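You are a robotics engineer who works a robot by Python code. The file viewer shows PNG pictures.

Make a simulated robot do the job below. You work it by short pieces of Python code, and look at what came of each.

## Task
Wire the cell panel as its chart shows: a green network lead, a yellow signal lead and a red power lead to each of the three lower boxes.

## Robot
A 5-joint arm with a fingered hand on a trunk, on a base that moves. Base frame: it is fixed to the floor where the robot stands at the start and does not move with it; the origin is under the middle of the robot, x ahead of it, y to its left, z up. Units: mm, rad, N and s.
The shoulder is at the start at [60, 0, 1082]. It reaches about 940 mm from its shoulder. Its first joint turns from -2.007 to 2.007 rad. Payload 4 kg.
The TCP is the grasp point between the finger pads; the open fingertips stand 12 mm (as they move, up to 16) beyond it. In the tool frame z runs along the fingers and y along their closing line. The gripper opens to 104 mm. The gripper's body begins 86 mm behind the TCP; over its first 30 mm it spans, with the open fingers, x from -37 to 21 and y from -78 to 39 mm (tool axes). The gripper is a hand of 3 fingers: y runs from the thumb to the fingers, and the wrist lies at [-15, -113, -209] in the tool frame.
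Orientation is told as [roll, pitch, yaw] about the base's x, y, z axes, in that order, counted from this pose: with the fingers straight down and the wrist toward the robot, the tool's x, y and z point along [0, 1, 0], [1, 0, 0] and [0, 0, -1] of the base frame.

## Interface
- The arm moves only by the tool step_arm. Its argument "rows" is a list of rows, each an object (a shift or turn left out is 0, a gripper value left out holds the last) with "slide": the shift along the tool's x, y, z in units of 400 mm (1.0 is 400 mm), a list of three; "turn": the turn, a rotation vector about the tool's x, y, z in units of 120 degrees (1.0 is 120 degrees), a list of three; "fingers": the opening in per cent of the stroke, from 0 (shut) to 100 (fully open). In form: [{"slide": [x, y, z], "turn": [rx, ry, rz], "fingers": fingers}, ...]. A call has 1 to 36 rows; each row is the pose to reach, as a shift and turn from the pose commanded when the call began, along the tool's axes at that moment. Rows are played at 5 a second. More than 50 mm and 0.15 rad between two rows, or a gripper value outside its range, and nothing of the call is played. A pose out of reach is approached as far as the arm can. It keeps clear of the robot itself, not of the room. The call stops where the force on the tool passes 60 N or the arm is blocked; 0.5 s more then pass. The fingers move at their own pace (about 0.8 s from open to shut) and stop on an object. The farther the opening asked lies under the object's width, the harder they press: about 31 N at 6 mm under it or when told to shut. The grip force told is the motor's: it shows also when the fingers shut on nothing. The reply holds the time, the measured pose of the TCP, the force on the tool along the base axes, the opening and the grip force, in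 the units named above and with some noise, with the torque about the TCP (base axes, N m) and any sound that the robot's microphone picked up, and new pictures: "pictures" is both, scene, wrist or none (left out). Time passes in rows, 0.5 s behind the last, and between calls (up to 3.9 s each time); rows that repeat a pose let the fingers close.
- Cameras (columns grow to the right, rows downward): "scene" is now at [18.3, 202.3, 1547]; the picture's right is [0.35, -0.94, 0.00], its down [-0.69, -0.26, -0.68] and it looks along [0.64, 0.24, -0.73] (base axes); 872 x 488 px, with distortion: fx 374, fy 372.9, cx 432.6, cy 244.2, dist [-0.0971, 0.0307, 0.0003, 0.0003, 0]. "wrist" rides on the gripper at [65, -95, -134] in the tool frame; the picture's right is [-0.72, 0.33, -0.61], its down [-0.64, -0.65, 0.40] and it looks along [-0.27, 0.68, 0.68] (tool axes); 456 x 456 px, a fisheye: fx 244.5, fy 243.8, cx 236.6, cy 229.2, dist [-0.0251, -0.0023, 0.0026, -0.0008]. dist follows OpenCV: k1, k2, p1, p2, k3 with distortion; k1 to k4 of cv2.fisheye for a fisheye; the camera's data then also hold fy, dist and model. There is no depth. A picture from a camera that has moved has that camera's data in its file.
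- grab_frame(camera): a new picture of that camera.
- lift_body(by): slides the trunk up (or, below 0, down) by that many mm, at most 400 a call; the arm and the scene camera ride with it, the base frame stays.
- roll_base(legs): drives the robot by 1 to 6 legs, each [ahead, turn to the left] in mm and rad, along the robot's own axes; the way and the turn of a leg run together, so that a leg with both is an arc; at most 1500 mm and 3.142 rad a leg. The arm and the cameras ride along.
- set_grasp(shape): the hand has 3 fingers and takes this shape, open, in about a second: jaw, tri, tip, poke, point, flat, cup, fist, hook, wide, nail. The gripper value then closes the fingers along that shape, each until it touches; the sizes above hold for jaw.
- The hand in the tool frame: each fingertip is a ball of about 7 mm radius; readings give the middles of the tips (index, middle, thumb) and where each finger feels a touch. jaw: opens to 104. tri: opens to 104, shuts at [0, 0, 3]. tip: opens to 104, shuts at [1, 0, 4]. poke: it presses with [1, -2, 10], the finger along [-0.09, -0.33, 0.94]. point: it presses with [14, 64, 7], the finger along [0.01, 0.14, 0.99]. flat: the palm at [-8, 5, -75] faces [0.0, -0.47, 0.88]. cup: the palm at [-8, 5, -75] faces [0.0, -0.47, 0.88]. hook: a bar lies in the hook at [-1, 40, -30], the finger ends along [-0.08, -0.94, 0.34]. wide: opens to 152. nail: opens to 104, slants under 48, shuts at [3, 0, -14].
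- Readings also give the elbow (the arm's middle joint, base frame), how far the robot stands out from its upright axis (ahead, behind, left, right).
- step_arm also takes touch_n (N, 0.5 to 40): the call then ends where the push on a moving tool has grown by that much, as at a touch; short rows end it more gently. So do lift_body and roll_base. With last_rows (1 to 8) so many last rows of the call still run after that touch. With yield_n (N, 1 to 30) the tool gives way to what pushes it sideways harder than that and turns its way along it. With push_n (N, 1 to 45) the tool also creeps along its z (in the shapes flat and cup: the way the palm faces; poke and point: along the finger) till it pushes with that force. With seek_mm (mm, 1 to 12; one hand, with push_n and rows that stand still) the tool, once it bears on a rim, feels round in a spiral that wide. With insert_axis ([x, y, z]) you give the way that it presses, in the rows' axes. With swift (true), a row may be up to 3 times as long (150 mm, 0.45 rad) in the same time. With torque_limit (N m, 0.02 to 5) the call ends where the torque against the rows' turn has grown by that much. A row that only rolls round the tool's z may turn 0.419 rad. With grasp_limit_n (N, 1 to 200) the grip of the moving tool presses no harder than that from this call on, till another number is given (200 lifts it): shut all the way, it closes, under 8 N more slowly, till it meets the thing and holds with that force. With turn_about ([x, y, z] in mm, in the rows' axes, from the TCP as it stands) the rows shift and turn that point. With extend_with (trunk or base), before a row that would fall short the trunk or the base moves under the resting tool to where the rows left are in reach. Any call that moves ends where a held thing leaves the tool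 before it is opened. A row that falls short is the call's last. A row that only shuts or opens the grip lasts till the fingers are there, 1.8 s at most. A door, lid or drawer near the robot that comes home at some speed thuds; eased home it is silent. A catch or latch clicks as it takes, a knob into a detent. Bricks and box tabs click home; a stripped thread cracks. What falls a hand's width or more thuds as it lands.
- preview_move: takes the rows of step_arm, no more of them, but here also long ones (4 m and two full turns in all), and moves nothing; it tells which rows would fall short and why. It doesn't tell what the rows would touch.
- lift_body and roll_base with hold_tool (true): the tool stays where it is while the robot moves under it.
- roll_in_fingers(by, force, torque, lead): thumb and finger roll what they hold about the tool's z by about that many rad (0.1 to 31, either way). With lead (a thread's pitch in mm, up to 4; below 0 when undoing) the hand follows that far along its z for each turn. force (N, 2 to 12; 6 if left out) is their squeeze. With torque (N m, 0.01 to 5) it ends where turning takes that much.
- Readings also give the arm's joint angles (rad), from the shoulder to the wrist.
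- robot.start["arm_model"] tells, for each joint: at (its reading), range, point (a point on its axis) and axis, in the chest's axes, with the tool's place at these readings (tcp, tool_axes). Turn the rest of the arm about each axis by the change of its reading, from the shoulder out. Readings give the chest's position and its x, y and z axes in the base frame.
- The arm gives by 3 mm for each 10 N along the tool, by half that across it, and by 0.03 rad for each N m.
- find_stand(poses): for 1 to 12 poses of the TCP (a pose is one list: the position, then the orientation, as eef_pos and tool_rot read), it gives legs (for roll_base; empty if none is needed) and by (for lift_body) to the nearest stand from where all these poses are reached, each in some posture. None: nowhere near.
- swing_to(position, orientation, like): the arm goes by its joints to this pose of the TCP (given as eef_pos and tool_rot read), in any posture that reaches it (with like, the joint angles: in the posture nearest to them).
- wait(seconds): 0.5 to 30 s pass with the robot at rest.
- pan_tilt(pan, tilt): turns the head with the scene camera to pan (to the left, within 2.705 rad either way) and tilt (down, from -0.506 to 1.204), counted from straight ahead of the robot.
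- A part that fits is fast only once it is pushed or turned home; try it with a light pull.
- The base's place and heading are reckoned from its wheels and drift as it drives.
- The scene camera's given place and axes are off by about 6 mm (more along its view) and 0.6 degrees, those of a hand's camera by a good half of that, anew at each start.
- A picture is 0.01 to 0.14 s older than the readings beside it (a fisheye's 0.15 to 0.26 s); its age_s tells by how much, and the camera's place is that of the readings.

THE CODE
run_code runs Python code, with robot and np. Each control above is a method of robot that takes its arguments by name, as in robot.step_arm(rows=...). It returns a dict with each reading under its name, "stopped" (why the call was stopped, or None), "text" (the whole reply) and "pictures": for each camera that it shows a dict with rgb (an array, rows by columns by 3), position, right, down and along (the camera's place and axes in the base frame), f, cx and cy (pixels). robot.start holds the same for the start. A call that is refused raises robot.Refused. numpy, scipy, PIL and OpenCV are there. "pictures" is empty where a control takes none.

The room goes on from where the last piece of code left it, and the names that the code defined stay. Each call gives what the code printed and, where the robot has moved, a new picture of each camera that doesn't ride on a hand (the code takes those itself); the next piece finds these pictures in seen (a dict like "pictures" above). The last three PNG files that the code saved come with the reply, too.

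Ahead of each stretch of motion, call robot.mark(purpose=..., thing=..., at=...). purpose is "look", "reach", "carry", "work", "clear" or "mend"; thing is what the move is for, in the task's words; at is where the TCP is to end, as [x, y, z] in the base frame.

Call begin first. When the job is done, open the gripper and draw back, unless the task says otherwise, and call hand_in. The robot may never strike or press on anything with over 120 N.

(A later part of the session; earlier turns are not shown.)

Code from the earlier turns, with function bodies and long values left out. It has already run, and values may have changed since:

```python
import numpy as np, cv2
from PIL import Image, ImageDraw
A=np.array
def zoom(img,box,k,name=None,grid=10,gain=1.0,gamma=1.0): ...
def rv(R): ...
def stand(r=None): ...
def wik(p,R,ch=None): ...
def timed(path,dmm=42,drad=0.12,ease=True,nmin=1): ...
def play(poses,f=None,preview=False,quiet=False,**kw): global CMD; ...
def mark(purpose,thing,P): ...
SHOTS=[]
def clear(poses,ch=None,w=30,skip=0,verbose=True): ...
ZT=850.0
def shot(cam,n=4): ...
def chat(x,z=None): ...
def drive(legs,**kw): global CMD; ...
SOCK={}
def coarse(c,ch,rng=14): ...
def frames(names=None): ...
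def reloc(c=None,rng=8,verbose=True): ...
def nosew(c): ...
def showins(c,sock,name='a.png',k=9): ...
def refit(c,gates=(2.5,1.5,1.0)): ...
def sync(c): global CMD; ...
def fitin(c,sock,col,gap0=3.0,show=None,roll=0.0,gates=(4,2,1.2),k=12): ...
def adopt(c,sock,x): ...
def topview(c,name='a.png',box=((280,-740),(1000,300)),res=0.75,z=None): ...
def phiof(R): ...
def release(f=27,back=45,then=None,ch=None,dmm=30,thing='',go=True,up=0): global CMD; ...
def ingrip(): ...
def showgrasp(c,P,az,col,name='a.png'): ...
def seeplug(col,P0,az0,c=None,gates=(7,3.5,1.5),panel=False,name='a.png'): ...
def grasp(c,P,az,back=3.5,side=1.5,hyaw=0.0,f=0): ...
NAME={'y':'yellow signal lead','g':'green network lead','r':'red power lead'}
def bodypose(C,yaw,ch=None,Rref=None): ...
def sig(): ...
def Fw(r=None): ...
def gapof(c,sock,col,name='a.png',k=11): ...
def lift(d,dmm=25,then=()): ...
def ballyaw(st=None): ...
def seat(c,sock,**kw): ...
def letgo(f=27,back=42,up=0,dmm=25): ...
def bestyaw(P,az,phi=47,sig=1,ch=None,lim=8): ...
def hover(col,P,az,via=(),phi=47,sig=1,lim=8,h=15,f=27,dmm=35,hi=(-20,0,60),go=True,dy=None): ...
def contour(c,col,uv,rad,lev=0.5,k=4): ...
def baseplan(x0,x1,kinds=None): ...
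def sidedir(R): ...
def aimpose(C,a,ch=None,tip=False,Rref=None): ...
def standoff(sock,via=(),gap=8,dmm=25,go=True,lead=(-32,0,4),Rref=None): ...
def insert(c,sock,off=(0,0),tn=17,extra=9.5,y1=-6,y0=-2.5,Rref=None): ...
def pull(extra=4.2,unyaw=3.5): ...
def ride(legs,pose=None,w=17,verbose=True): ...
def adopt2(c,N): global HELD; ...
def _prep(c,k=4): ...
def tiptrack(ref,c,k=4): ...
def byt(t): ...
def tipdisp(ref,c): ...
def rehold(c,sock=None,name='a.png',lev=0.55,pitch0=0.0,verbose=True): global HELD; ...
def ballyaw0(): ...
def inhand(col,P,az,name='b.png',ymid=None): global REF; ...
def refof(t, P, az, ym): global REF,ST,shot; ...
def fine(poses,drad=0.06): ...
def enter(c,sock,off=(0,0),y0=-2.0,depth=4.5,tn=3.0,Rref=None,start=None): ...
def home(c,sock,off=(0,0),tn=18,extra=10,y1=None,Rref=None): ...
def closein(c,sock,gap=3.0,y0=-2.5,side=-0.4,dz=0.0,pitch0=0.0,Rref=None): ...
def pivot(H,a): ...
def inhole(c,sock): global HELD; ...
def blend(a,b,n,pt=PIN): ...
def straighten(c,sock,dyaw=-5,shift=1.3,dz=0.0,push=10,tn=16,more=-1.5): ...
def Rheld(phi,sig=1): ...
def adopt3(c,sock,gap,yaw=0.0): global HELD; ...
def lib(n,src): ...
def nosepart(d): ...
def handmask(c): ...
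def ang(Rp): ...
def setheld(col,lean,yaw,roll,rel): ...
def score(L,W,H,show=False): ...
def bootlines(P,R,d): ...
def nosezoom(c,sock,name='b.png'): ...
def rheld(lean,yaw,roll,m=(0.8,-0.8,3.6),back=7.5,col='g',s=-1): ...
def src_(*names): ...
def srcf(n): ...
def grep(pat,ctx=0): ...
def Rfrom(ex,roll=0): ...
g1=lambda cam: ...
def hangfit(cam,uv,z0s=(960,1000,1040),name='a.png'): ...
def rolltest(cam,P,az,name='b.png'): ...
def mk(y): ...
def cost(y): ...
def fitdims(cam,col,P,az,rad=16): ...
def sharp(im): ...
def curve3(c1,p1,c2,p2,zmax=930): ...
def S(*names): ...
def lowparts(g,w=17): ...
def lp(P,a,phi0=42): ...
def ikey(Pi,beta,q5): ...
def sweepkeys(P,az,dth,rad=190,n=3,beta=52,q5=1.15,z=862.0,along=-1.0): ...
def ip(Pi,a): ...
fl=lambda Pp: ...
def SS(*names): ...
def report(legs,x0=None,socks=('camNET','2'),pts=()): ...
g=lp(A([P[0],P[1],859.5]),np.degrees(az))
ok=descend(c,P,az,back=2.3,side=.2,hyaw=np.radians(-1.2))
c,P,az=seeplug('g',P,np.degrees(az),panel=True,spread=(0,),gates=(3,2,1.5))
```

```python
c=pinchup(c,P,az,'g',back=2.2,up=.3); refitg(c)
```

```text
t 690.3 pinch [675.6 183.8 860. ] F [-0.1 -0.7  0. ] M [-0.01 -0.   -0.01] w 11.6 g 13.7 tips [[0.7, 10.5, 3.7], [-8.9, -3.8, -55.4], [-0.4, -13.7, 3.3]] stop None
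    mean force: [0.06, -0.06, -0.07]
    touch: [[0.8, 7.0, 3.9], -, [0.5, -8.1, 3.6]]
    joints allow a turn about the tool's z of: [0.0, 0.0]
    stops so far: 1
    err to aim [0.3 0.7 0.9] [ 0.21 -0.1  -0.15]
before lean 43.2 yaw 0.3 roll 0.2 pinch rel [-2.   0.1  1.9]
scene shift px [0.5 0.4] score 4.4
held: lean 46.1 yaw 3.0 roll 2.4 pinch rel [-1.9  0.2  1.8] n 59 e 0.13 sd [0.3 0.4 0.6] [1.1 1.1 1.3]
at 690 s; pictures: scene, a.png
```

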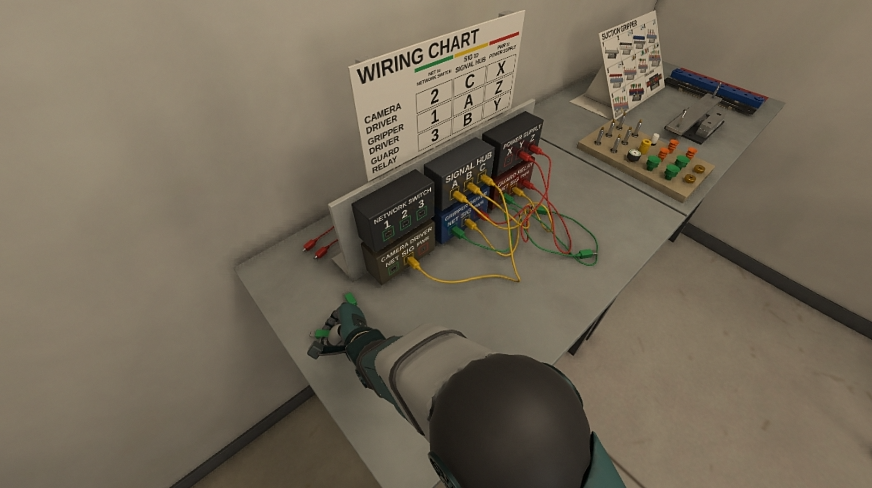

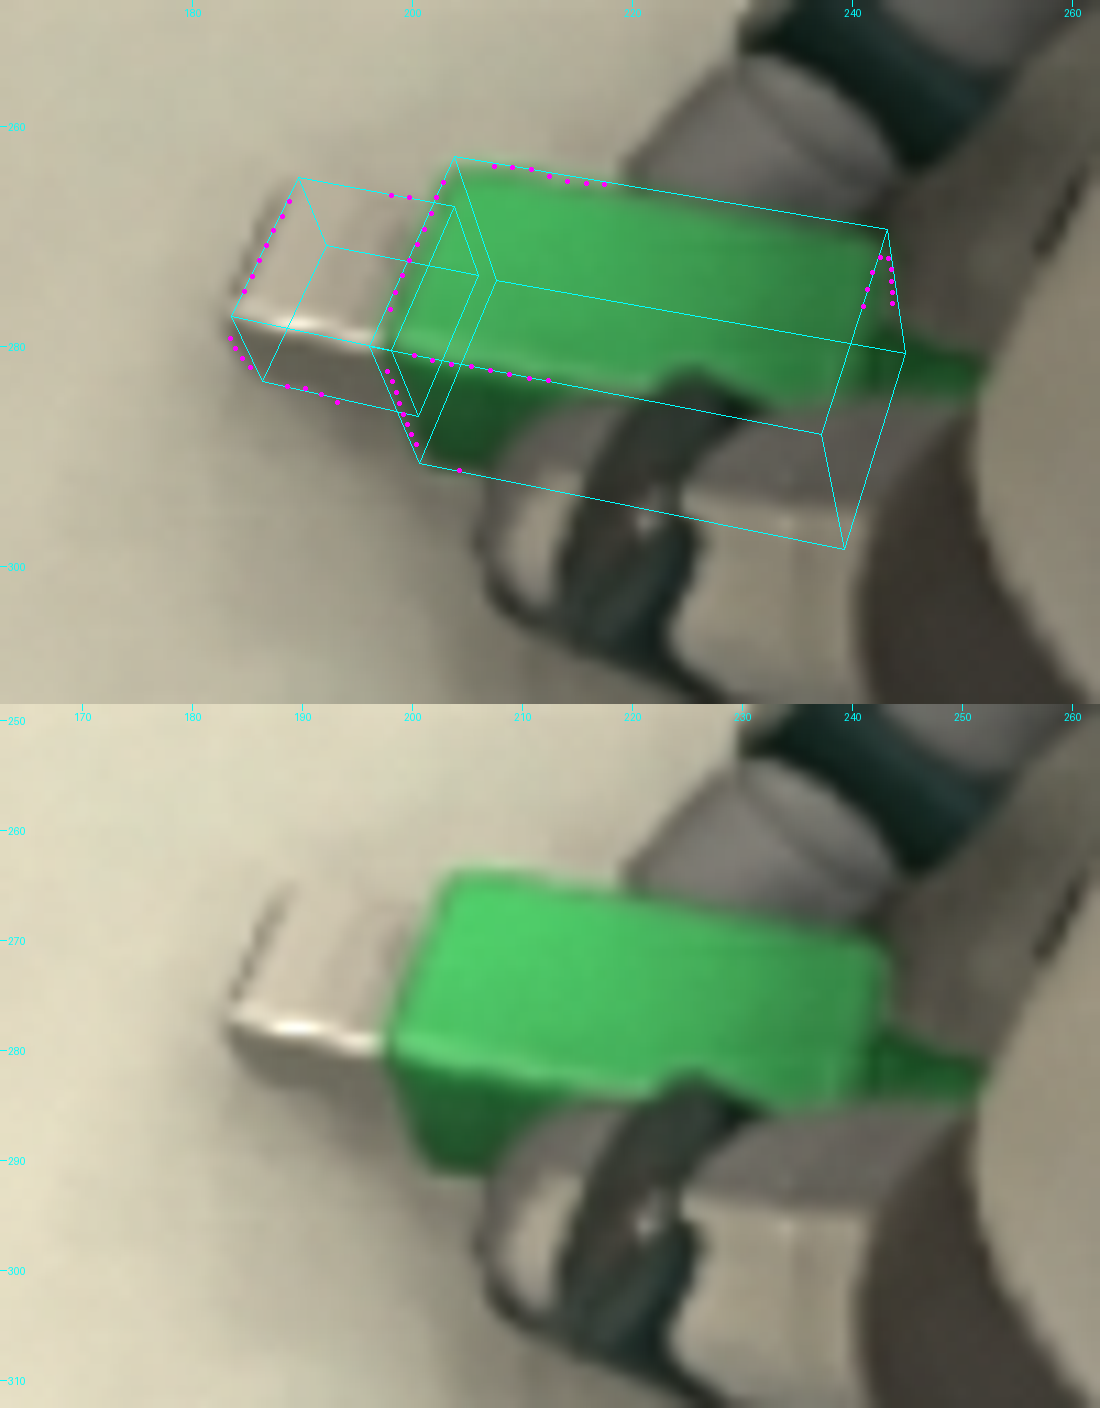

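```python
c=reloc(verbose=False); print({k:c['st'][k] for k in c['st'] if 'grip' in k or 'tip' in k or 'open' in k}); refitg(c)
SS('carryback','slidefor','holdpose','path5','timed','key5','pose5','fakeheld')
cs=shot('scene',n=4); zoom(cs,(230,220,600,400),4,'b.png',gain=1.4)
```

```text
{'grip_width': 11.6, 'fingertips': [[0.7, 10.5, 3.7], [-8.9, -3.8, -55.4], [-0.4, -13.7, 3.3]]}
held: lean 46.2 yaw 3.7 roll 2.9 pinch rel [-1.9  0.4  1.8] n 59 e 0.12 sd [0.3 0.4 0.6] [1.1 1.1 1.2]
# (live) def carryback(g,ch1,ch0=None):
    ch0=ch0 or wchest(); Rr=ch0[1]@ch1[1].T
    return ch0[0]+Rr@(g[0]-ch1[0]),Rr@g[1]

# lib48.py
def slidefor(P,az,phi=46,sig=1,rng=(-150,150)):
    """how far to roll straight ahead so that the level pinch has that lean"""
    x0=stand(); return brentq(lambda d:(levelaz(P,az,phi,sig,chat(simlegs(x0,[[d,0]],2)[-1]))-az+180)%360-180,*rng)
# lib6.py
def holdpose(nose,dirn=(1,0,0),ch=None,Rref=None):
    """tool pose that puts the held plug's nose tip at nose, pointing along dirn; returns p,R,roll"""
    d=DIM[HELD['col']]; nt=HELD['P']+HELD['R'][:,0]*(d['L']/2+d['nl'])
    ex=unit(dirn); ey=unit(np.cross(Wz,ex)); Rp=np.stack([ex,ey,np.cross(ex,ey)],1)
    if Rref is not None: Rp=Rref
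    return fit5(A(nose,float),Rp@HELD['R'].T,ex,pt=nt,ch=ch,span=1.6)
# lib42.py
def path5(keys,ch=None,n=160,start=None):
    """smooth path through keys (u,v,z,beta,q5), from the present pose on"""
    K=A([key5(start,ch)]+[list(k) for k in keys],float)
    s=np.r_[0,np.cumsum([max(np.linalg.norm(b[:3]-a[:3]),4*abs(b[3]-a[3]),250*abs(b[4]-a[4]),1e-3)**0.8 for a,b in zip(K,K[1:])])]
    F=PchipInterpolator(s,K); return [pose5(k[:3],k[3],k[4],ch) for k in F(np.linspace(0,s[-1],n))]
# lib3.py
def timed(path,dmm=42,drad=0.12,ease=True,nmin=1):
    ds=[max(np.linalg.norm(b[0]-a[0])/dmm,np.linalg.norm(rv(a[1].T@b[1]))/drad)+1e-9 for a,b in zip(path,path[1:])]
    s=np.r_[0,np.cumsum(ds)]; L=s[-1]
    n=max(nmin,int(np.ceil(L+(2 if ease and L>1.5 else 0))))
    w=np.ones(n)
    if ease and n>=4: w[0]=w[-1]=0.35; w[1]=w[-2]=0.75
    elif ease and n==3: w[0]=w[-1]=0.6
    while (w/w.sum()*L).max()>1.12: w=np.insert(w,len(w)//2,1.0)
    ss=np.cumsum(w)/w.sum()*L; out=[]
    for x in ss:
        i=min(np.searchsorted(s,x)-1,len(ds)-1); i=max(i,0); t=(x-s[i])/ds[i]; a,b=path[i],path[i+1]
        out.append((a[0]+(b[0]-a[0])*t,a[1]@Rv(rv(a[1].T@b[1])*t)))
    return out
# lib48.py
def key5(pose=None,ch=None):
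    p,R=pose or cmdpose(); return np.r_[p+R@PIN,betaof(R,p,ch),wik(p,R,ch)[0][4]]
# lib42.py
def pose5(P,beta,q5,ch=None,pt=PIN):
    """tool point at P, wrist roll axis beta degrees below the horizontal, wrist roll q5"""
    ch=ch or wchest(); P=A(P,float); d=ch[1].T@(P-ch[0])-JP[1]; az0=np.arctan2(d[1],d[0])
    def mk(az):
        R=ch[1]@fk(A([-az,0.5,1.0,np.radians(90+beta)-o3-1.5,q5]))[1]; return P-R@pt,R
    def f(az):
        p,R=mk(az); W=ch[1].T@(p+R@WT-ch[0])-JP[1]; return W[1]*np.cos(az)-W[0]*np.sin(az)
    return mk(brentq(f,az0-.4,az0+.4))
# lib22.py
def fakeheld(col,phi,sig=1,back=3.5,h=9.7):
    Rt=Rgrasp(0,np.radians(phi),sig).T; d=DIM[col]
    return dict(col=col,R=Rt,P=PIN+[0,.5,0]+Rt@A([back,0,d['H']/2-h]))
at 690 s; pictures: a.png, b.png
```

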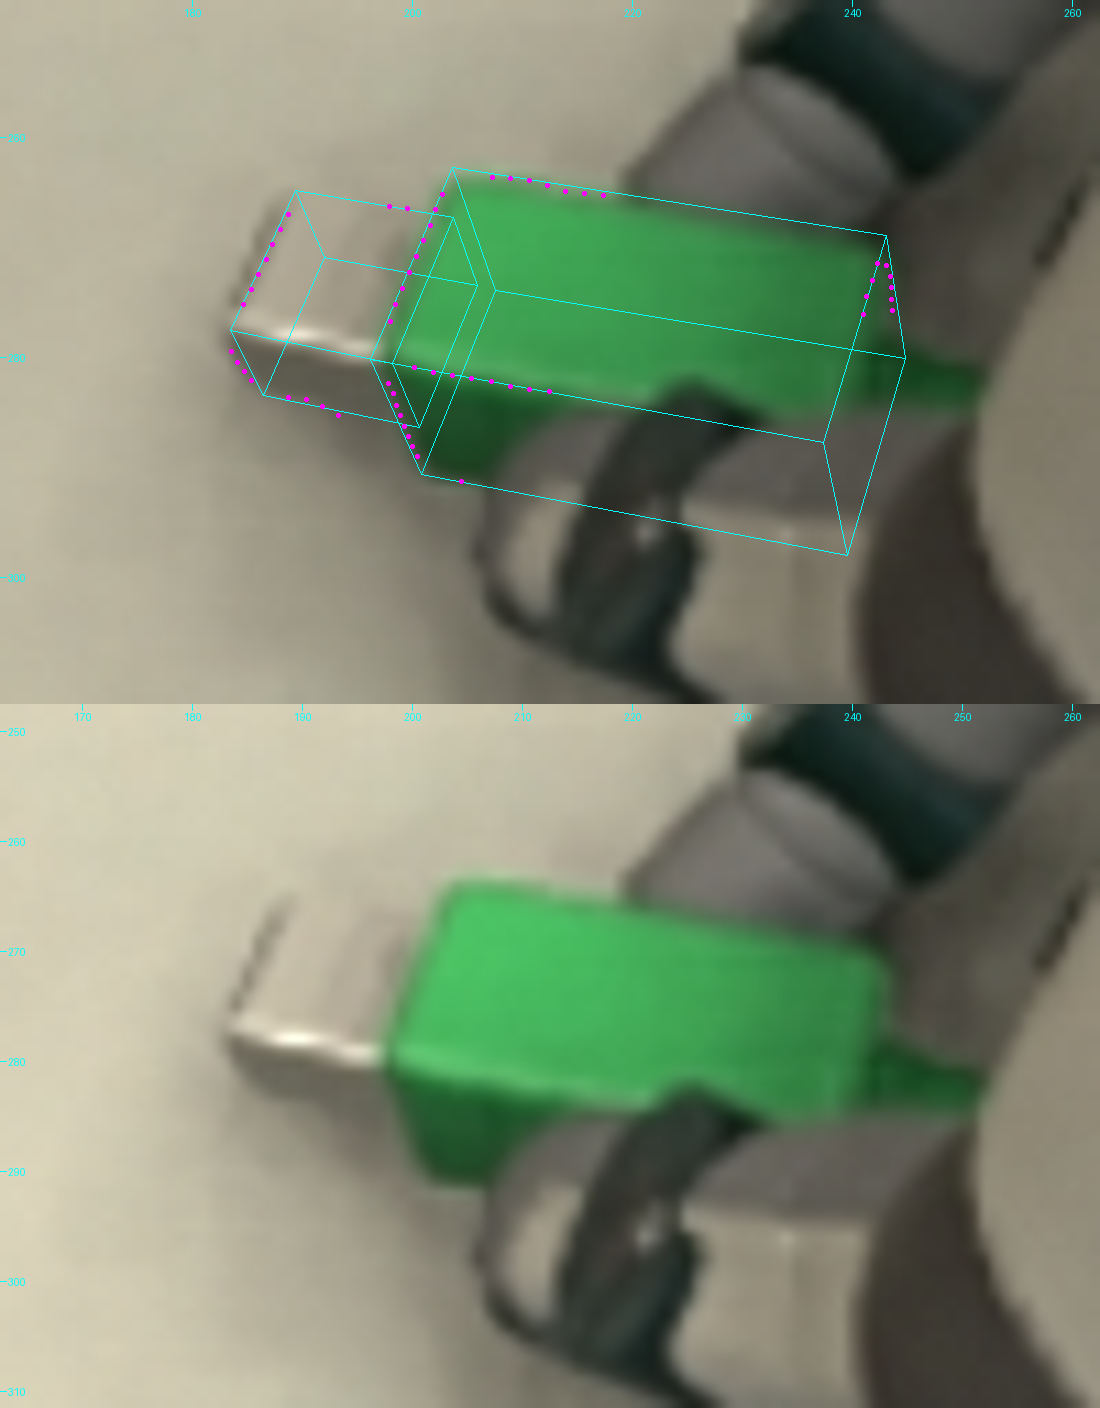

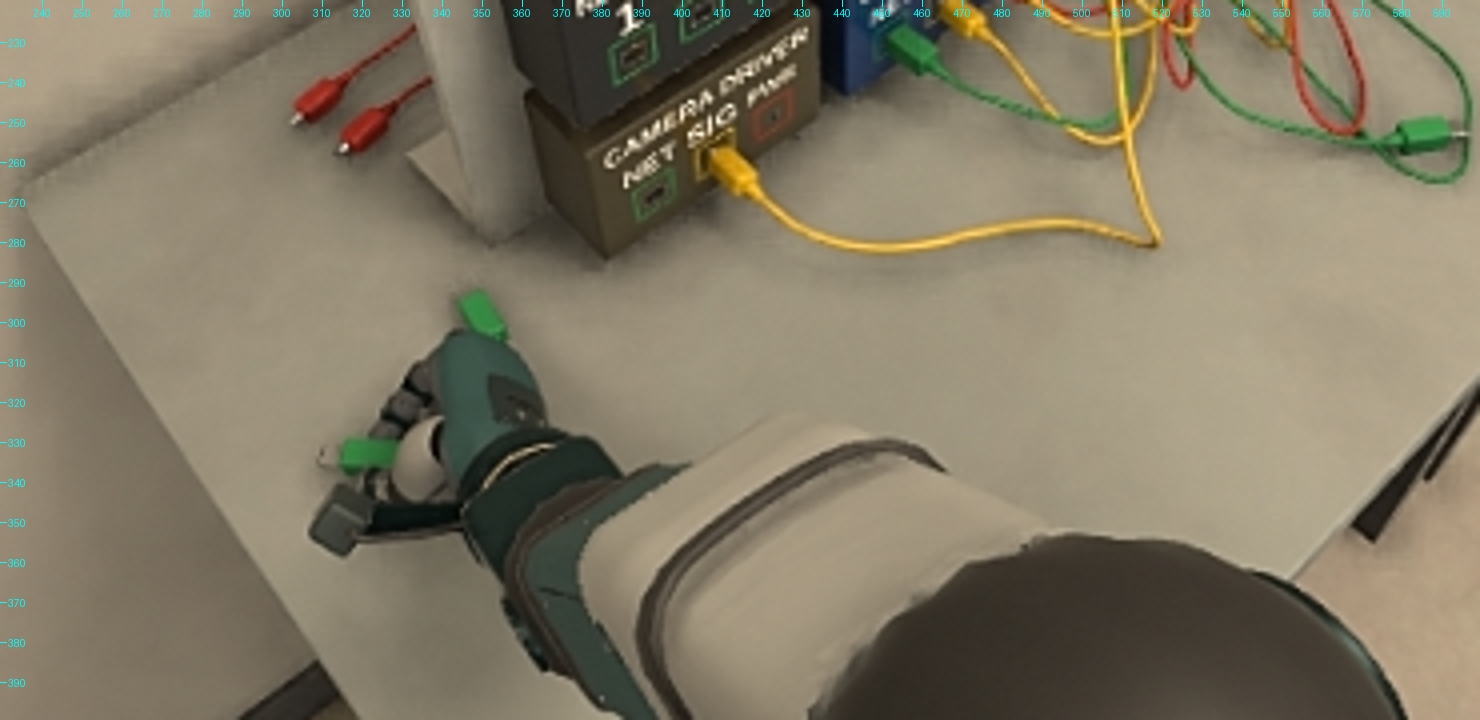

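```python
k0=key5(); print(k0.round(2))
g=pose5([695,180,935],k0[3],k0[4])
def rollat(sock,x1,yaw=-1.3):
    q=aimpose(SOCK[sock]+[2,0,0],yaw,ch=chat(x1),tip=True); return np.degrees(q[2]), key5(q[:2],chat(x1)).round(2), wik(q[0],q[1],chat(x1))[0].round(2), round(wik(q[0],q[1],chat(x1))[2],3)
for L in (-330,-350,-370,-390):
    for t in (-.6,-.7,-.8):
        x1=report([[L,t]],pts=[(710,95,859.5)],az=0); print('   ',rollat('camNET',x1)); ride([[L,t]],pose=g)
```

```text
[673.16 182.02 858.94  35.74   1.  ]
[[-330.0, -0.6]] [126. 563.] -129 shoulder [ 89. 516.] {'legL': 46, 'barL': 68, 'edge': 316} lean [49.9, 45.3] az@44 [10.2]
    (np.float64(8.126510270085763), array([664.42, -12.76, 895.83,  41.84,   1.21]), array([-1.45,  0.97,  1.27,  0.06,  1.21]), np.float64(0.864))
ride {'table': 78.0, 'boxes': 60.8, 'plate': 71.2} tool ends [646. 108. 937.] stand [126. 563.] -128.7 {'legL': 46, 'barL': 68, 'edge': 316}
[[-330.0, -0.7]] [140. 555.] -134 shoulder [ 98. 512.] {'legL': 46, 'barL': 68, 'edge': 316} lean [49.1, 44.6] az@44 [10.0]
    (np.float64(7.626186856564225), array([664.42, -12.74, 895.83,  41.48,   1.2 ]), array([-1.55,  0.94,  1.33,  0.03,  1.2 ]), np.float64(0.848))
ride {'table': 78.0, 'boxes': 41.4, 'plate': 63.7} tool ends [612.  50. 937.] stand [140. 555.] -134.4 {'legL': 46, 'barL': 68, 'edge': 316}
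[[-330.0, -0.8]] [154. 546.] -140 shoulder [108. 507.] {'legL': 46, 'barL': 68, 'edge': 314} lean [48.5, 44.0] az@44 [9.8]
    (np.float64(7.16178137315961), array([664.42, -12.73, 895.82,  41.14,   1.19]), array([-1.64,  0.91,  1.39, -0.01,  1.19]), np.float64(0.833))
ride {'table': 78.0, 'boxes': 31.6, 'plate': 60.9} tool ends [573.  -3. 937.] stand [154. 546.] -140.1 {'legL': 46, 'barL': 68, 'edge': 314}
[[-350.0, -0.6]] [133. 581.] -129 shoulder [ 96. 534.] {'legL': 46, 'barL': 68, 'edge': 317} lean [46.9, 42.9] az@44 [8.7]
    (np.float64(5.962049480774337), array([664.42, -12.69, 895.81,  40.27,   1.18]), array([-1.43,  0.98,  1.25,  0.04,  1.18]), np.float64(0.869))
ride {'table': 78.0, 'boxes': 68.0, 'plate': 74.4} tool ends [653. 126. 937.] stand [133. 581.] -128.7 {'legL': 46, 'barL': 68, 'edge': 317}
[[-350.0, -0.7]] [148. 572.] -134 shoulder [106. 530.] {'legL': 46, 'barL': 68, 'edge': 316} lean [46.2, 42.2] az@44 [8.5]
    (np.float64(5.359088881805179), array([664.42, -12.67, 895.8 ,  39.83,   1.17]), array([-1.52,  0.95,  1.31, -0.  ,  1.17]), np.float64(0.853))
ride {'table': 78.0, 'boxes': 47.2, 'plate': 66.3} tool ends [620.  68. 937.] stand [148. 572.] -134.4 {'legL': 46, 'barL': 68, 'edge': 316}
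[[-350.0, -0.8]] [163. 563.] -140 shoulder [117. 525.] {'legL': 46, 'barL': 68, 'edge': 315} lean [45.6, 41.6] az@44 [8.3]
    (np.float64(4.796355787599529), array([664.42, -12.65, 895.79,  39.42,   1.16]), array([-1.62,  0.92,  1.38, -0.04,  1.16]), np.float64(0.836))
ride {'table': 78.0, 'boxes': 34.9, 'plate': 61.9} tool ends [582.  14. 937.] stand [163. 563.] -140.1 {'legL': 46, 'barL': 68, 'edge': 315}
[[-370.0, -0.6]] [141. 599.] -129 shoulder [103. 552.] {'legL': 46, 'barL': 68, 'edge': 317} lean [44.3, 40.7] az@44 [7.3]
    (np.float64(3.6670350546013877), array([664.42, -12.61, 895.77,  38.58,   1.14]), array([-1.41,  1.  ,  1.22,  0.02,  1.14]), np.float64(0.876))
ride {'table': 78.0, 'boxes': 68.3, 'plate': 76.5} tool ends [660. 144. 937.] stand [141. 599.] -128.7 {'legL': 46, 'barL': 68, 'edge': 317}
[[-370.0, -0.7]] [157. 590.] -134 shoulder [115. 547.] {'legL': 46, 'barL': 68, 'edge': 316} lean [43.6, 40.1] az@44 [7.0]
    (np.float64(2.9405507214522433), array([664.42, -12.59, 895.76,  38.04,   1.13]), array([-1.5 ,  0.97,  1.3 , -0.03,  1.13]), np.float64(0.858))
ride {'table': 78.0, 'boxes': 54.7, 'plate': 69.2} tool ends [628.  86. 937.] stand [157. 590.] -134.4 {'legL': 46, 'barL': 68, 'edge': 316}
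[[-370.0, -0.8]] [172. 580.] -140 shoulder [126. 542.] {'legL': 46, 'barL': 68, 'edge': 316} lean [43.0, 39.4] az@44 [6.8]
    (np.float64(2.2575858702596436), array([664.42, -12.57, 895.75,  37.53,   1.12]), array([-1.59,  0.94,  1.36, -0.08,  1.12]), np.float64(0.839))
ride {'table': 78.0, 'boxes': 40.1, 'plate': 63.2} tool ends [591.  31. 937.] stand [172. 580.] -140.1 {'legL': 46, 'barL': 68, 'edge': 316}
[[-390.0, -0.6]] [148. 618.] -129 shoulder [110. 571.] {'legL': 46, 'barL': 68, 'edge': 317} lean [42.0, 38.8] az@44 [5.9]
    (np.float64(1.2209599151066248), array([664.42, -12.53, 895.73,  36.74,   1.1 ]), array([-1.38,  1.03,  1.2 , -0.01,  1.1 ]), np.float64(0.882))
ride {'table': 78.0, 'boxes': 68.3, 'plate': 77.0} tool ends [668. 163. 937.] stand [148. 618.] -128.7 {'legL': 46, 'barL': 68, 'edge': 317}
[[-390.0, -0.7]] [165. 608.] -134 shoulder [123. 565.] {'legL': 46, 'barL': 68, 'edge': 316} lean [41.3, 38.1] az@44 [5.6]
    (np.float64(0.34480319145578553), array([664.42, -12.5 , 895.72,  36.08,   1.09]), array([-1.48,  0.99,  1.28, -0.06,  1.09]), np.float64(0.863))
ride {'table': 78.0, 'boxes': 63.1, 'plate': 72.2} tool ends [636. 104. 937.] stand [165. 608.] -134.4 {'legL': 46, 'barL': 68, 'edge': 317}
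[[-390.0, -0.8]] [181. 598.] -140 shoulder [135. 559.] {'legL': 46, 'barL': 68, 'edge': 316} lean [40.6, 37.4] az@44 [5.3]
    (np.float64(-0.48633226293536713), array([664.42, -12.48, 895.7 ,  35.44,   1.08]), array([-1.57,  0.96,  1.35, -0.12,  1.08]), np.float64(0.843))
ride {'table': 78.0, 'boxes': 44.5, 'plate': 65.0} tool ends [600.  49. 937.] stand [181. 598.] -140.1 {'legL': 46, 'barL': 68, 'edge': 316}
at 690 s; pictures: none, as the robot has not moved
```

```python
pa=timed(path5([(675,182,880,k0[3],k0[4]),(698,178,938,k0[3],k0[4])]),dmm=22); clear(pa,w=17)
mark('carry',NAME['g'],SOCK['camNET']+[-27,0,2]); r=play(pa,f=0); c=reloc(verbose=False); refitg(c); losfix(); print(heldinfo())
for L,t in ((-375,-.76),(-390,-.76),(-405,-.76)):
    x1=report([[L,t]]); print('   ',rollat('camNET',x1)); ride([[L,t]])
```

```text
clear {'table': (8.9, 0, 0)} qmargin 0.40 reach 0.724
t 692.0 pinch [699.9 178.2 939.9] F [-0.8 -0.1 -0.3] M [-0.01  0.02  0.02] w 11.7 g 13.9 tips [[0.7, 10.5, 3.7], [-8.6, -2.9, -57.4], [-0.4, -13.7, 3.3]] stop None
    touch: [[1.2, 6.7, 3.6], -, [-0.1, -8.9, 2.6]]
    joints allow a turn about the tool's z of: [0.0, 0.0]
    stops so far: 1
    err to aim [1.8 0.2 1.9] [ 0.09 -0.22 -0.11]
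held: lean 41.4 yaw 4.9 roll 1.9 pinch rel [-1.6  0.4  2.2] n 62 e 0.14 sd [0.2 0.4 0.6] [1.2 1.6 1.2]
lean 41.4 yaw 4.9 roll 1.9 pinch rel [-1.5  0.2  1.8]
[[-375.0, -0.76]] [169. 589.] -138 shoulder [124. 549.] {'legL': 46, 'barL': 68, 'edge': 316} lean [42.5, 39.0] az@44 []
    (np.float64(8.916980212243027), array([664.83, -12.99, 895.85,  45.37,   1.13]), array([-1.55,  0.98,  1.21,  0.18,  1.13]), np.float64(0.878))
ride {'boxes': 42.1, 'plate': 61.8} tool ends [610.  54. 940.] stand [169. 589.] -137.9 {'legL': 46, 'barL': 68, 'edge': 316}
[[-390.0, -0.76]] [175. 603.] -138 shoulder [131. 562.] {'legL': 46, 'barL': 68, 'edge': 316} lean [40.7, 37.6] az@44 []
    (np.float64(7.397367874454848), array([664.83, -12.94, 895.84,  44.21,   1.1 ]), array([-1.53,  0.99,  1.2 ,  0.16,  1.1 ]), np.float64(0.882))
ride {'boxes': 47.3, 'plate': 63.6} tool ends [616.  67. 940.] stand [175. 603.] -137.9 {'legL': 46, 'barL': 68, 'edge': 316}
[[-405.0, -0.76]] [182. 616.] -138 shoulder [137. 575.] {'legL': 46, 'barL': 68, 'edge': 316} lean [39.1, 36.2] az@44 []
    (np.float64(5.8065530780515395), array([664.83, -12.89, 895.82,  42.98,   1.08]), array([-1.52,  1.  ,  1.18,  0.14,  1.08]), np.float64(0.885))
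ride {'boxes': 52.1, 'plate': 65.6} tool ends [622.  80. 940.] stand [182. 616.] -137.9 {'legL': 46, 'barL': 68, 'edge': 316}
at 692 s; pictures: scene, a.png
```

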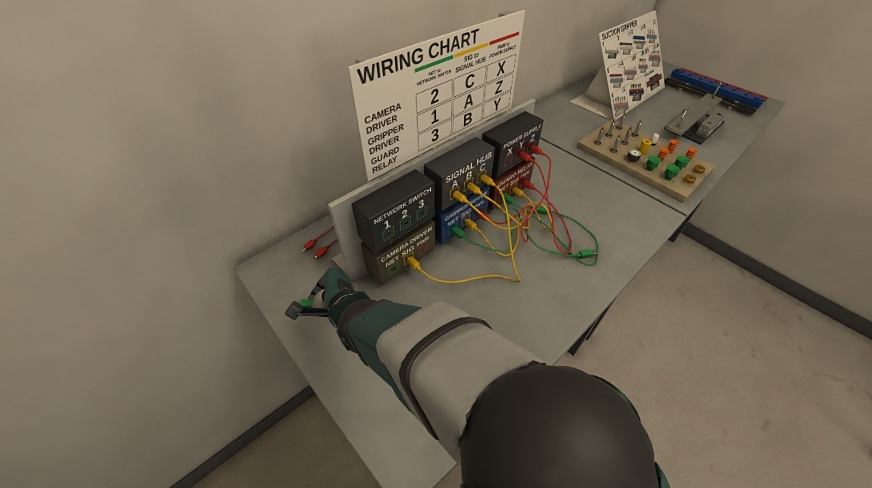

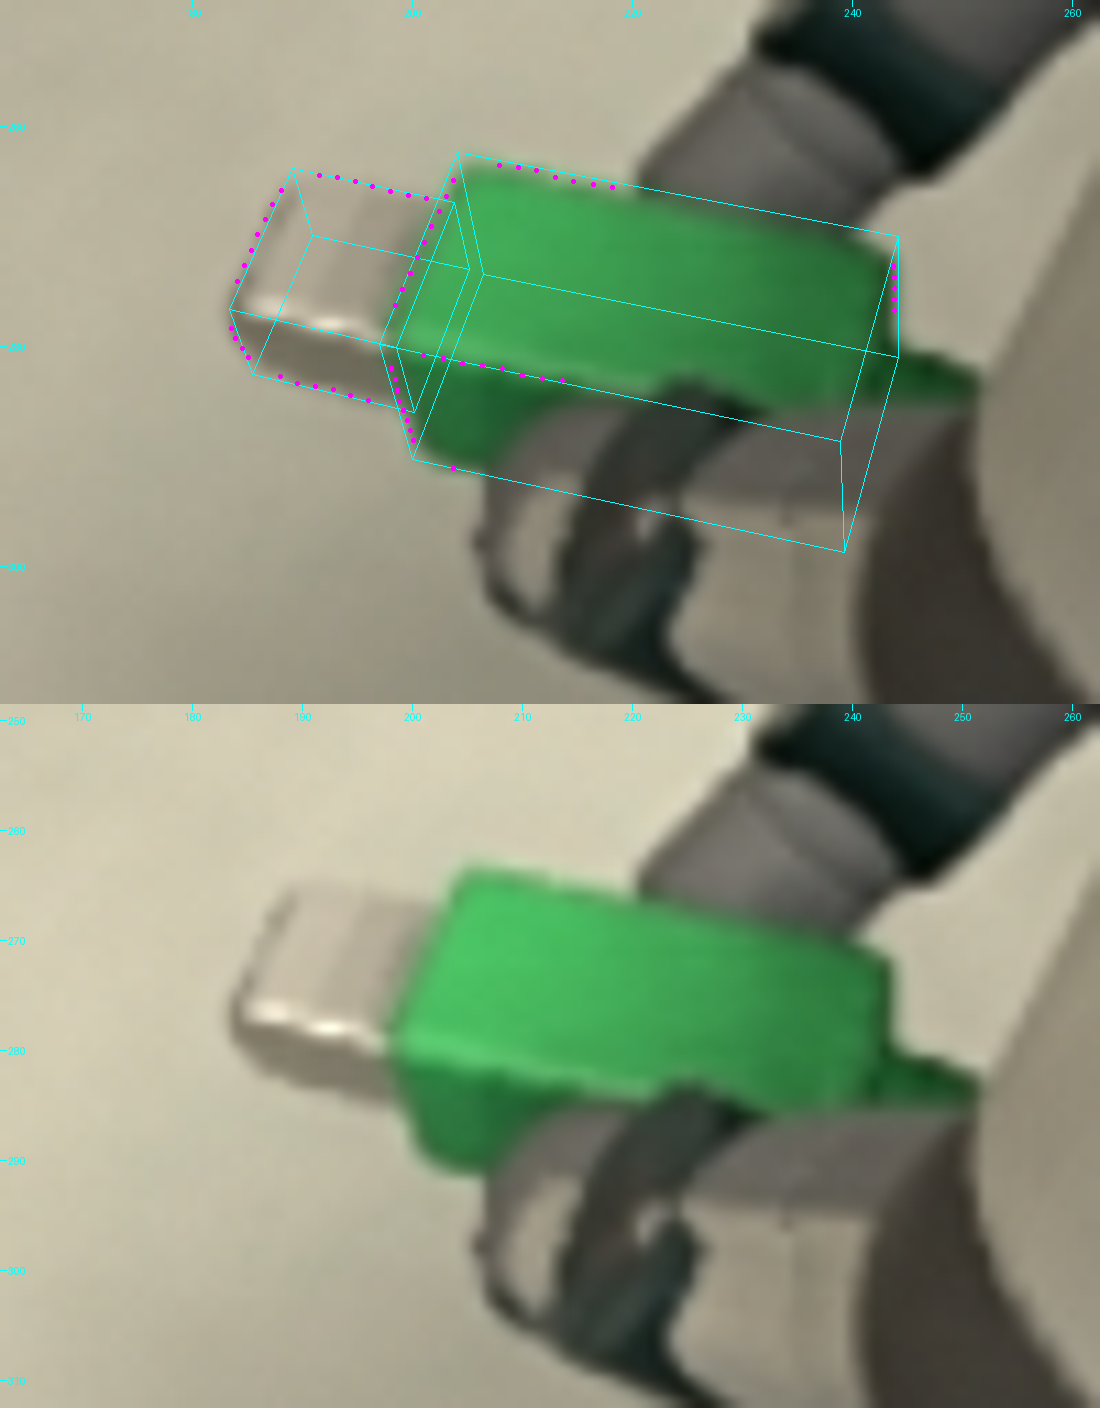

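```python
print(len(SHOTS),type(SHOTS[0]), SHOTS[-1].keys() if isinstance(SHOTS[-1],dict) else '')
last=None
for i,s in enumerate(SHOTS):
    st=s.get('st',{}); k=(st.get('grip_width'),str(st.get('fingertips')))
    if st.get('grip_width',99)<20 and (last is None or abs(k[0]-last[0])>.25): print(i,round(st.get('clock',0)),st.get('grip_width'),st.get('grasp_force'),st.get('fingertips'))
    last=k if k[0] is not None else last
```

```text
340 <class 'dict'> dict_keys(['position', 'right', 'down', 'along', 'f', 'cx', 'cy', 'fy', 'dist', 'model', 'age_s', 'rgb', 'st', 'M', 'fix', 'tool'])
4 29 13.1 14.1 [[0.1, 14.1, 4.3], [-8.7, -2.0, -53.9], [0.2, -11.5, 3.1]]
10 36 12.1 30.7 [[0.6, 12.8, 3.1], [-7.2, -2.6, -57.7], [-0.7, -10.3, 1.6]]
14 42 11.9 31.6 [[0.6, 13.7, 2.8], [-8.6, -2.6, -58.2], [-3.1, -9.5, 1.7]]
19 51 10.9 14.1 [[0.6, 12.2, 3.7], [-8.7, -2.7, -54.2], [-0.3, -13.1, 2.9]]
23 61 10.2 30.7 [[0.6, 12.2, 3.7], [-9.3, -2.3, -59.0], [2.1, -11.9, 2.9]]
26 70 10.0 14.1 [[1.1, 11.2, 3.7], [-7.9, -3.1, -57.0], [1.1, -14.3, 3.0]]
28 78 8.8 13.9 [[1.1, 11.2, 3.7], [-8.2, -2.5, -58.3], [1.1, -14.3, 3.0]]
29 80 8.5 31.3 [[1.1, 11.2, 3.7], [-7.5, -0.4, -59.1], [-2.9, -13.2, 2.2]]
32 81 9.0 26.1 [[1.1, 11.2, 3.7], [-8.1, -2.1, -58.4], [-4.6, -12.7, 2.3]]
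34 84 10.7 14.0 [[1.1, 11.2, 3.7], [-9.1, -2.0, -59.3], [-0.4, -13.7, 2.0]]
36 86 9.9 18.9 [[5.2, 11.0, 4.3], [-9.1, -2.0, -59.3], [-5.9, -12.0, 1.7]]
40 91 9.5 14.0 [[1.0, 11.3, 4.3], [-9.1, -2.0, -59.3], [-3.8, -12.2, 2.2]]
42 93 10.8 29.0 [[1.0, 11.3, 4.3], [-9.1, -2.0, -59.3], [-3.8, -12.2, 2.2]]
43 94 8.5 30.9 [[1.0, 11.3, 4.3], [-9.1, -2.0, -59.3], [-5.4, -12.0, 2.2]]
45 96 8.2 30.8 [[1.0, 11.3, 4.3], [-9.1, -2.0, -59.3], [-4.0, -12.3, 1.4]]
47 99 7.7 31.1 [[0.9, 11.8, 4.1], [-9.1, -2.0, -59.3], [-7.3, -9.8, 1.1]]
52 104 9.1 30.7 [[-0.1, 14.0, 4.1], [-8.5, -3.5, -54.0], [0.8, -9.8, 3.0]]
53 108 8.7 31.2 [[0.1, 12.9, 3.7], [-8.2, -1.8, -59.3], [1.5, -10.4, 3.1]]
60 137 10.2 7.5 [[1.7, 11.1, 3.7], [-8.9, -3.3, -52.6], [-0.4, -14.7, 3.3]]
61 140 9.9 7.1 [[1.7, 11.1, 3.7], [-9.4, -2.2, -59.4], [1.2, -14.1, 3.6]]
62 142 19.5 0.0 [[-0.1, 17.1, 3.6], [-9.0, -3.9, -51.1], [-0.6, -19.0, 2.4]]
63 145 6.1 4.6 [[-0.4, 10.7, 5.1], [-8.1, -2.8, -55.1], [-0.3, -14.9, 2.1]]
64 147 5.5 4.2 [[1.6, 8.3, 4.1], [-7.9, -3.9, -55.6], [1.3, -12.1, 3.2]]
65 150 3.2 31.3 [[1.2, 6.6, 3.5], [-8.0, -3.3, -58.6], [0.9, -10.3, 2.8]]
71 160 3.1 31.1 [[1.1, 7.2, 4.9], [-8.0, -3.3, -58.6], [-0.4, -9.7, 2.2]]
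78 185 8.8 30.5 [[2.2, 10.3, 5.0], [-8.9, -3.1, -48.4], [0.3, -14.4, 3.2]]
79 187 7.2 13.6 [[1.1, 9.3, 5.8], [-9.7, -1.4, -58.9], [0.0, -14.8, 2.8]]
80 193 7.6 14.1 [[1.1, 9.3, 5.8], [-9.7, -1.4, -58.9], [0.5, -14.0, 3.0]]
83 203 7.0 14.0 [[0.9, 10.4, 4.1], [-7.9, -2.5, -58.9], [3.5, -14.0, 2.3]]
84 205 8.2 13.6 [[5.2, 10.2, 5.3], [-7.9, -2.5, -58.9], [-1.4, -13.5, 2.9]]
86 207 7.0 23.2 [[0.6, 11.4, 5.2], [-7.9, -2.5, -58.9], [3.5, -13.0, 2.2]]
87 209 6.1 31.1 [[0.6, 11.4, 5.2], [-7.9, -2.5, -58.9], [5.0, -12.7, 2.8]]
91 214 4.9 13.7 [[1, 10, 4], [-8, -2, -59], [0.5, -14, 2.5]]
92 217 5.6 30.9 [[0.7, 9.7, 4.6], [-7.9, -2.5, -58.9], [6.2, -13.8, 3.1]]
93 220 6.1 30.8 [[0.7, 11.3, 4.9], [-7.9, -2.5, -58.9], [3.4, -11.8, 1.8]]
94 222 0.0 0.0 [[4.0, -7.8, -0.4], [-8.6, -4.4, -47.5], [-6.7, 1.0, -0.5]]
99 234 10.8 16.4 [[0.4, 14.5, 3.7], [-8.3, -3.9, -46.7], [-0.9, -14.1, 4.0]]
100 240 12.4 14.2 [[1.3, 13.0, 4.2], [-8.8, -1.7, -59.2], [1.8, -12.5, 2.7]]
102 267 13.3 14.2 [[2.2, 12.5, 2.4], [-8.8, -1.7, -59.2], [1.1, -13.0, 2.8]]
103 275 14.2 14.5 [[2.0, 12.5, 3.3], [-8.8, -1.7, -59.2], [1.0, -11.8, 2.0]]
104 281 13.1 13.9 [[1.0, 11.5, 3.3], [-7.9, -2.7, -59.9], [-0.2, -11.7, 2.6]]
106 289 11.3 2.8 [[0.5, 11.1, 2.8], [-9.2, -3.4, -54.6], [-0.3, -11.7, 3.2]]
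109 307 19.4 30.7 [[1.9, 11.4, 1.5], [-7.8, -3.5, -57.8], [-0.6, -11.6, 1.0]]
110 315 18.5 30.7 [[1.9, 11.4, 1.5], [-8.8, -1.7, -58.6], [0.8, -12.0, 0.9]]
117 334 17.3 30.8 [[0.7, 12.0, 2.6], [-8.8, -1.7, -58.6], [1.7, -12.0, 1.3]]
122 360 11.4 13.4 [[0.8, 14.4, 3.7], [-9.1, -3.1, -51.6], [-0.8, -11.3, 3.2]]
124 369 12.0 13.6 [[3.9, 11.5, 3.9], [-9.1, -1.3, -58.5], [-4.6, -9.0, 2.1]]
125 371 11.3 4.9 [[0.5, 13.4, 4.7], [-9.1, -1.3, -58.5], [-0.8, -10.2, 2.4]]
127 372 8.3 14.3 [[1.7, 11.7, 3.5], [-7.2, -2.8, -58.1], [-0.9, -10.3, 2.9]]
129 374 9.7 18.6 [[7.5, 9.7, 4.1], [-7.2, -2.8, -58.1], [-5.5, -8.3, 1.4]]
131 380 9.1 9.1 [[0.9, 11.4, 4.3], [-7.7, -2.8, -58.5], [-3.3, -10.1, 1.8]]
153 406 5.5 15.7 [[0.5, 12.2, 6.0], [-9.1, -2.7, -51.1], [-0.1, -10.6, 3.1]]
154 408 4.5 14.3 [[3.0, 13.1, 5.0], [-9.1, -2.0, -59.3], [-2.4, -11.8, 3.6]]
156 410 5.8 14.2 [[3.0, 13.1, 5.0], [-9.1, -2.0, -59.3], [-1.1, -12.6, 2.8]]
162 414 4.8 18.2 [[1.6, 11.6, 4.9], [-9.1, -2.0, -59.3], [-0.8, -11.4, 2.5]]
166 419 4.5 30.5 [[0.0, 12.1, 4.2], [-9.1, -2.0, -59.3], [-3.6, -10.0, 3.9]]
176 447 11.9 8.5 [[-0.1, 11.2, 5.1], [-8.2, -3.3, -58.4], [0.6, -13.8, 2.5]]
177 451 12.2 8.6 [[1.1, 12.0, 3.2], [-7.8, -1.8, -59.7], [0.6, -13.8, 2.5]]
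187 483 10.6 30.9 [[0.3, 9.8, 2.1], [-8.9, -3.3, -54.9], [-0.4, -13.1, 1.0]]
198 495 10.2 31.3 [[1.2, 10.3, 3.1], [-9.4, -2.8, -58.3], [-0.4, -13.6, 1.9]]
205 511 17.5 18.8 [[2.1, 11.9, 2.9], [-8.6, -3.1, -58.0], [1.0, -13.1, 2.2]]
206 514 13.0 30.9 [[1.0, 11.5, 2.7], [-8.2, -3.1, -59.3], [0.9, -11.8, 2.5]]
217 535 10.1 14.0 [[-0.1, 11.7, 3.9], [-8.8, -2.6, -55.2], [-0.3, -12.7, 2.9]]
218 541 10.9 13.5 [[-0.1, 11.7, 3.9], [-9.1, -2.9, -58.5], [1.3, -13.6, 3.0]]
228 552 9.9 27.9 [[0.5, 12.1, 4.0], [-9.1, -2.9, -58.5], [0.0, -11.9, 2.9]]
242 575 5.0 3.1 [[1.6, 10.3, 4.7], [-8.2, -4.1, -53.5], [-2.0, -13.2, 2.3]]
246 583 3.7 6.8 [[1.6, 10.3, 4.7], [-7.7, -1.9, -59.2], [0.1, -13.3, 2.9]]
252 586 4.3 14.1 [[0.9, 11.5, 5.3], [-7.7, -1.9, -59.2], [7.8, -9.9, 3.1]]
256 588 2.7 5.3 [[1.0, 9.0, 5.4], [-8.2, -1.8, -57.7], [-7.3, -12.6, 2.2]]
258 591 2.2 5.1 [[1.0, 9.0, 5.4], [-8.6, -3.4, -57.2], [-5.9, -14.4, 3.3]]
264 602 10.9 30.9 [[1.3, 11.5, 3.1], [-8.3, -4.0, -54.0], [0.6, -11.5, 2.5]]
278 617 11.1 30.8 [[0.0, 12.4, 3.9], [-8.9, -2.9, -58.4], [-0.6, -10.6, 2.4]]
284 630 8.6 8.7 [[1.8, 11.0, 3.7], [-9.1, -3.1, -58.8], [-0.7, -10.9, 4.0]]
288 638 11.6 19.7 [[0.4, 10.7, 4.4], [-7.0, -2.8, -58.0], [-0.3, -13.7, 2.3]]
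293 642 12.5 9.3 [[1.3, 12.4, 4.1], [-8.4, -1.9, -57.6], [2.6, -13.7, 3.1]]
295 644 9.6 3.7 [[1.2, 11.4, 4.0], [-9.4, -4.2, -55.7], [1.5, -13.2, 3.1]]
297 645 6.7 30.9 [[0.8, 10.3, 4.3], [-7.6, -3.3, -58.1], [1.1, -9.9, 2.5]]
305 652 6.3 30.7 [[0.8, 10.3, 4.3], [-7.6, -3.3, -58.1], [0.3, -10.3, 1.9]]
309 656 6.8 30.8 [[0.8, 10.3, 4.3], [-7.6, -1.7, -59.0], [-0.3, -10.7, 2.5]]
317 665 7.0 22.0 [[0.4, 10.8, 5.2], [-9.3, -3.7, -47.2], [0.3, -17.3, 2.8]]
319 669 8.8 30.4 [[0.3, 9.1, 3.4], [-8.9, -1.7, -59.2], [0.5, -14.6, 2.2]]
335 690 11.6 13.7 [[0.7, 10.5, 3.7], [-8.9, -3.8, -55.4], [-0.4, -13.7, 3.3]]
at 692 s; pictures: none, as the robot has not moved
```

```python
for L,t in ((-430,-.8),(-445,-.8),(-460,-.8),(-445,-.87),(-460,-.87)):
    x1=report([[L,t]],pts=[(710,95,859.5)],az=0); print('   ',rollat('camNET',x1)); ride([[L,t]])
    q=aimpose(SOCK['camNET']+[11,0,0],-1.3,ch=chat(x1),tip=True); clear([q[:2]],ch=chat(x1),w=17)
```

```text
[[-430.0, -0.8]] [200. 633.] -140 shoulder [153. 594.] {'legL': 46, 'barL': 68, 'edge': 316} lean [36.4, 33.8] az@44 [2.4]
    (np.float64(2.629511409098828), array([664.83, -12.78, 895.79,  40.48,   1.03]), array([-1.53,  1.  ,  1.19,  0.08,  1.03]), np.float64(0.883))
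ride {'boxes': 53.8, 'plate': 66.1} tool ends [618.  80. 940.] stand [200. 633.] -140.2 {'legL': 46, 'barL': 68, 'edge': 316}
clear {'table': (37.4, 0, 0), 'boxes': (4.2, 0, 1)} qmargin 0.42 reach 0.893
[[-445.0, -0.8]] [206. 646.] -140 shoulder [160. 607.] {'legL': 46, 'barL': 68, 'edge': 316} lean [35.0, 32.6] az@44 [1.3]
    (np.float64(0.7572842569108508), array([664.83, -12.72, 895.76,  38.98,   1.01]), array([-1.51,  1.02,  1.18,  0.05,  1.01]), np.float64(0.886))
ride {'boxes': 59.2, 'plate': 68.2} tool ends [625.  93. 940.] stand [206. 646.] -140.2 {'legL': 46, 'barL': 68, 'edge': 316}
clear {'table': (37.8, 0, 0), 'boxes': (4.2, 0, 1)} qmargin 0.44 reach 0.897
[[-460.0, -0.8]] [213. 659.] -140 shoulder [167. 620.] {'legL': 46, 'barL': 68, 'edge': 316} lean [33.7, 31.4] az@44 [0.2]
    (np.float64(-1.2302483572704215), array([664.83, -12.65, 895.73,  37.36,   0.98]), array([-1.49,  1.03,  1.16,  0.03,  0.98]), np.float64(0.89))
ride {'boxes': 64.2, 'plate': 70.1} tool ends [632. 106. 940.] stand [213. 659.] -140.2 {'legL': 46, 'barL': 68, 'edge': 316}
clear {'table': (38.3, 0, 0), 'boxes': (4.2, 0, 1)} qmargin 0.45 reach 0.901
[[-445.0, -0.87]] [219. 637.] -144 shoulder [170. 602.] {'legL': 46, 'barL': 68, 'edge': 316} lean [34.5, 32.2] az@44 [1.1]
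    (np.float64(0.08132786261752156), array([664.83, -12.7 , 895.75,  38.43,   1.  ]), array([-1.57,  0.99,  1.25,  0.01,  1.  ]), np.float64(0.869))
ride {'boxes': 46.8, 'plate': 63.7} tool ends [598.  56. 940.] stand [219. 637.] -144.2 {'legL': 46, 'barL': 68, 'edge': 316}
clear {'table': (38.0, 0, 0), 'boxes': (4.2, 0, 1)} qmargin 0.37 reach 0.880
[[-460.0, -0.87]] [226. 649.] -144 shoulder [177. 614.] {'legL': 46, 'barL': 68, 'edge': 316} lean [33.2, 31.0] az@44 [-0.0]
    (np.float64(-2.0103189367005445), array([664.83, -12.63, 895.72,  36.73,   0.97]), array([-1.56,  1.  ,  1.24, -0.02,  0.97]), np.float64(0.872))
ride {'boxes': 50.9, 'plate': 65.2} tool ends [605.  69. 940.] stand [226. 650.] -144.2 {'legL': 46, 'barL': 68, 'edge': 316}
clear {'table': (38.5, 0, 0), 'boxes': (4.2, 0, 1)} qmargin 0.39 reach 0.883
at 692 s; pictures: none, as the robot has not moved
```

```python
r=drive([[-445,-.82]]); c=reloc(rng=25); print(stand()); refitg(c); losfix(); print(heldinfo()); print(rollat('camNET',stand()))
Image.fromarray(np.clip(c['rgb'],0,255).astype('uint8')).resize((912,912),Image.LANCZOS).save('b.png')
```

```text
t 695.3 pinch [624.3  87.  939.5] F [-1.5 -0.7  0. ] M [0.01 0.02 0.  ] w 11.8 g 13.9 tips [[0.7, 12.0, 3.9], [-8.6, -2.8, -59.7], [1.0, -13.0, 2.9]] stop None
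    touch: [[2.1, 8.8, 3.7], -, [1.3, -8.2, 2.6]]
    stops so far: 1
stand [212.441 648.53   -2.47 ] wanted [209.783 643.287  -2.467]
panel n 58 med px 0.03 shift [ 7.7  6.4 -1. ] rot [0.   0.23 0.19] sd [1.14 1.17 0.58]
[218.034 653.687  -2.467]
held: lean 40.9 yaw 3.0 roll -0.2 pinch rel [-2.1  0.7  1.9] n 57 e 0.12 sd [0.3 0.4 0.6] [1.1 1.6 1.2]
lean 40.9 yaw 3.0 roll -0.2 pinch rel [-2.1  0.8  2. ]
(np.float64(-3.229403901179949), array([664.19, -11.97, 895.83,  34.34,   0.92]), array([-1.51,  1.  ,  1.24, -0.07,  0.92]), np.float64(0.871))
at 695 s; pictures: scene, a.png, b.png
```

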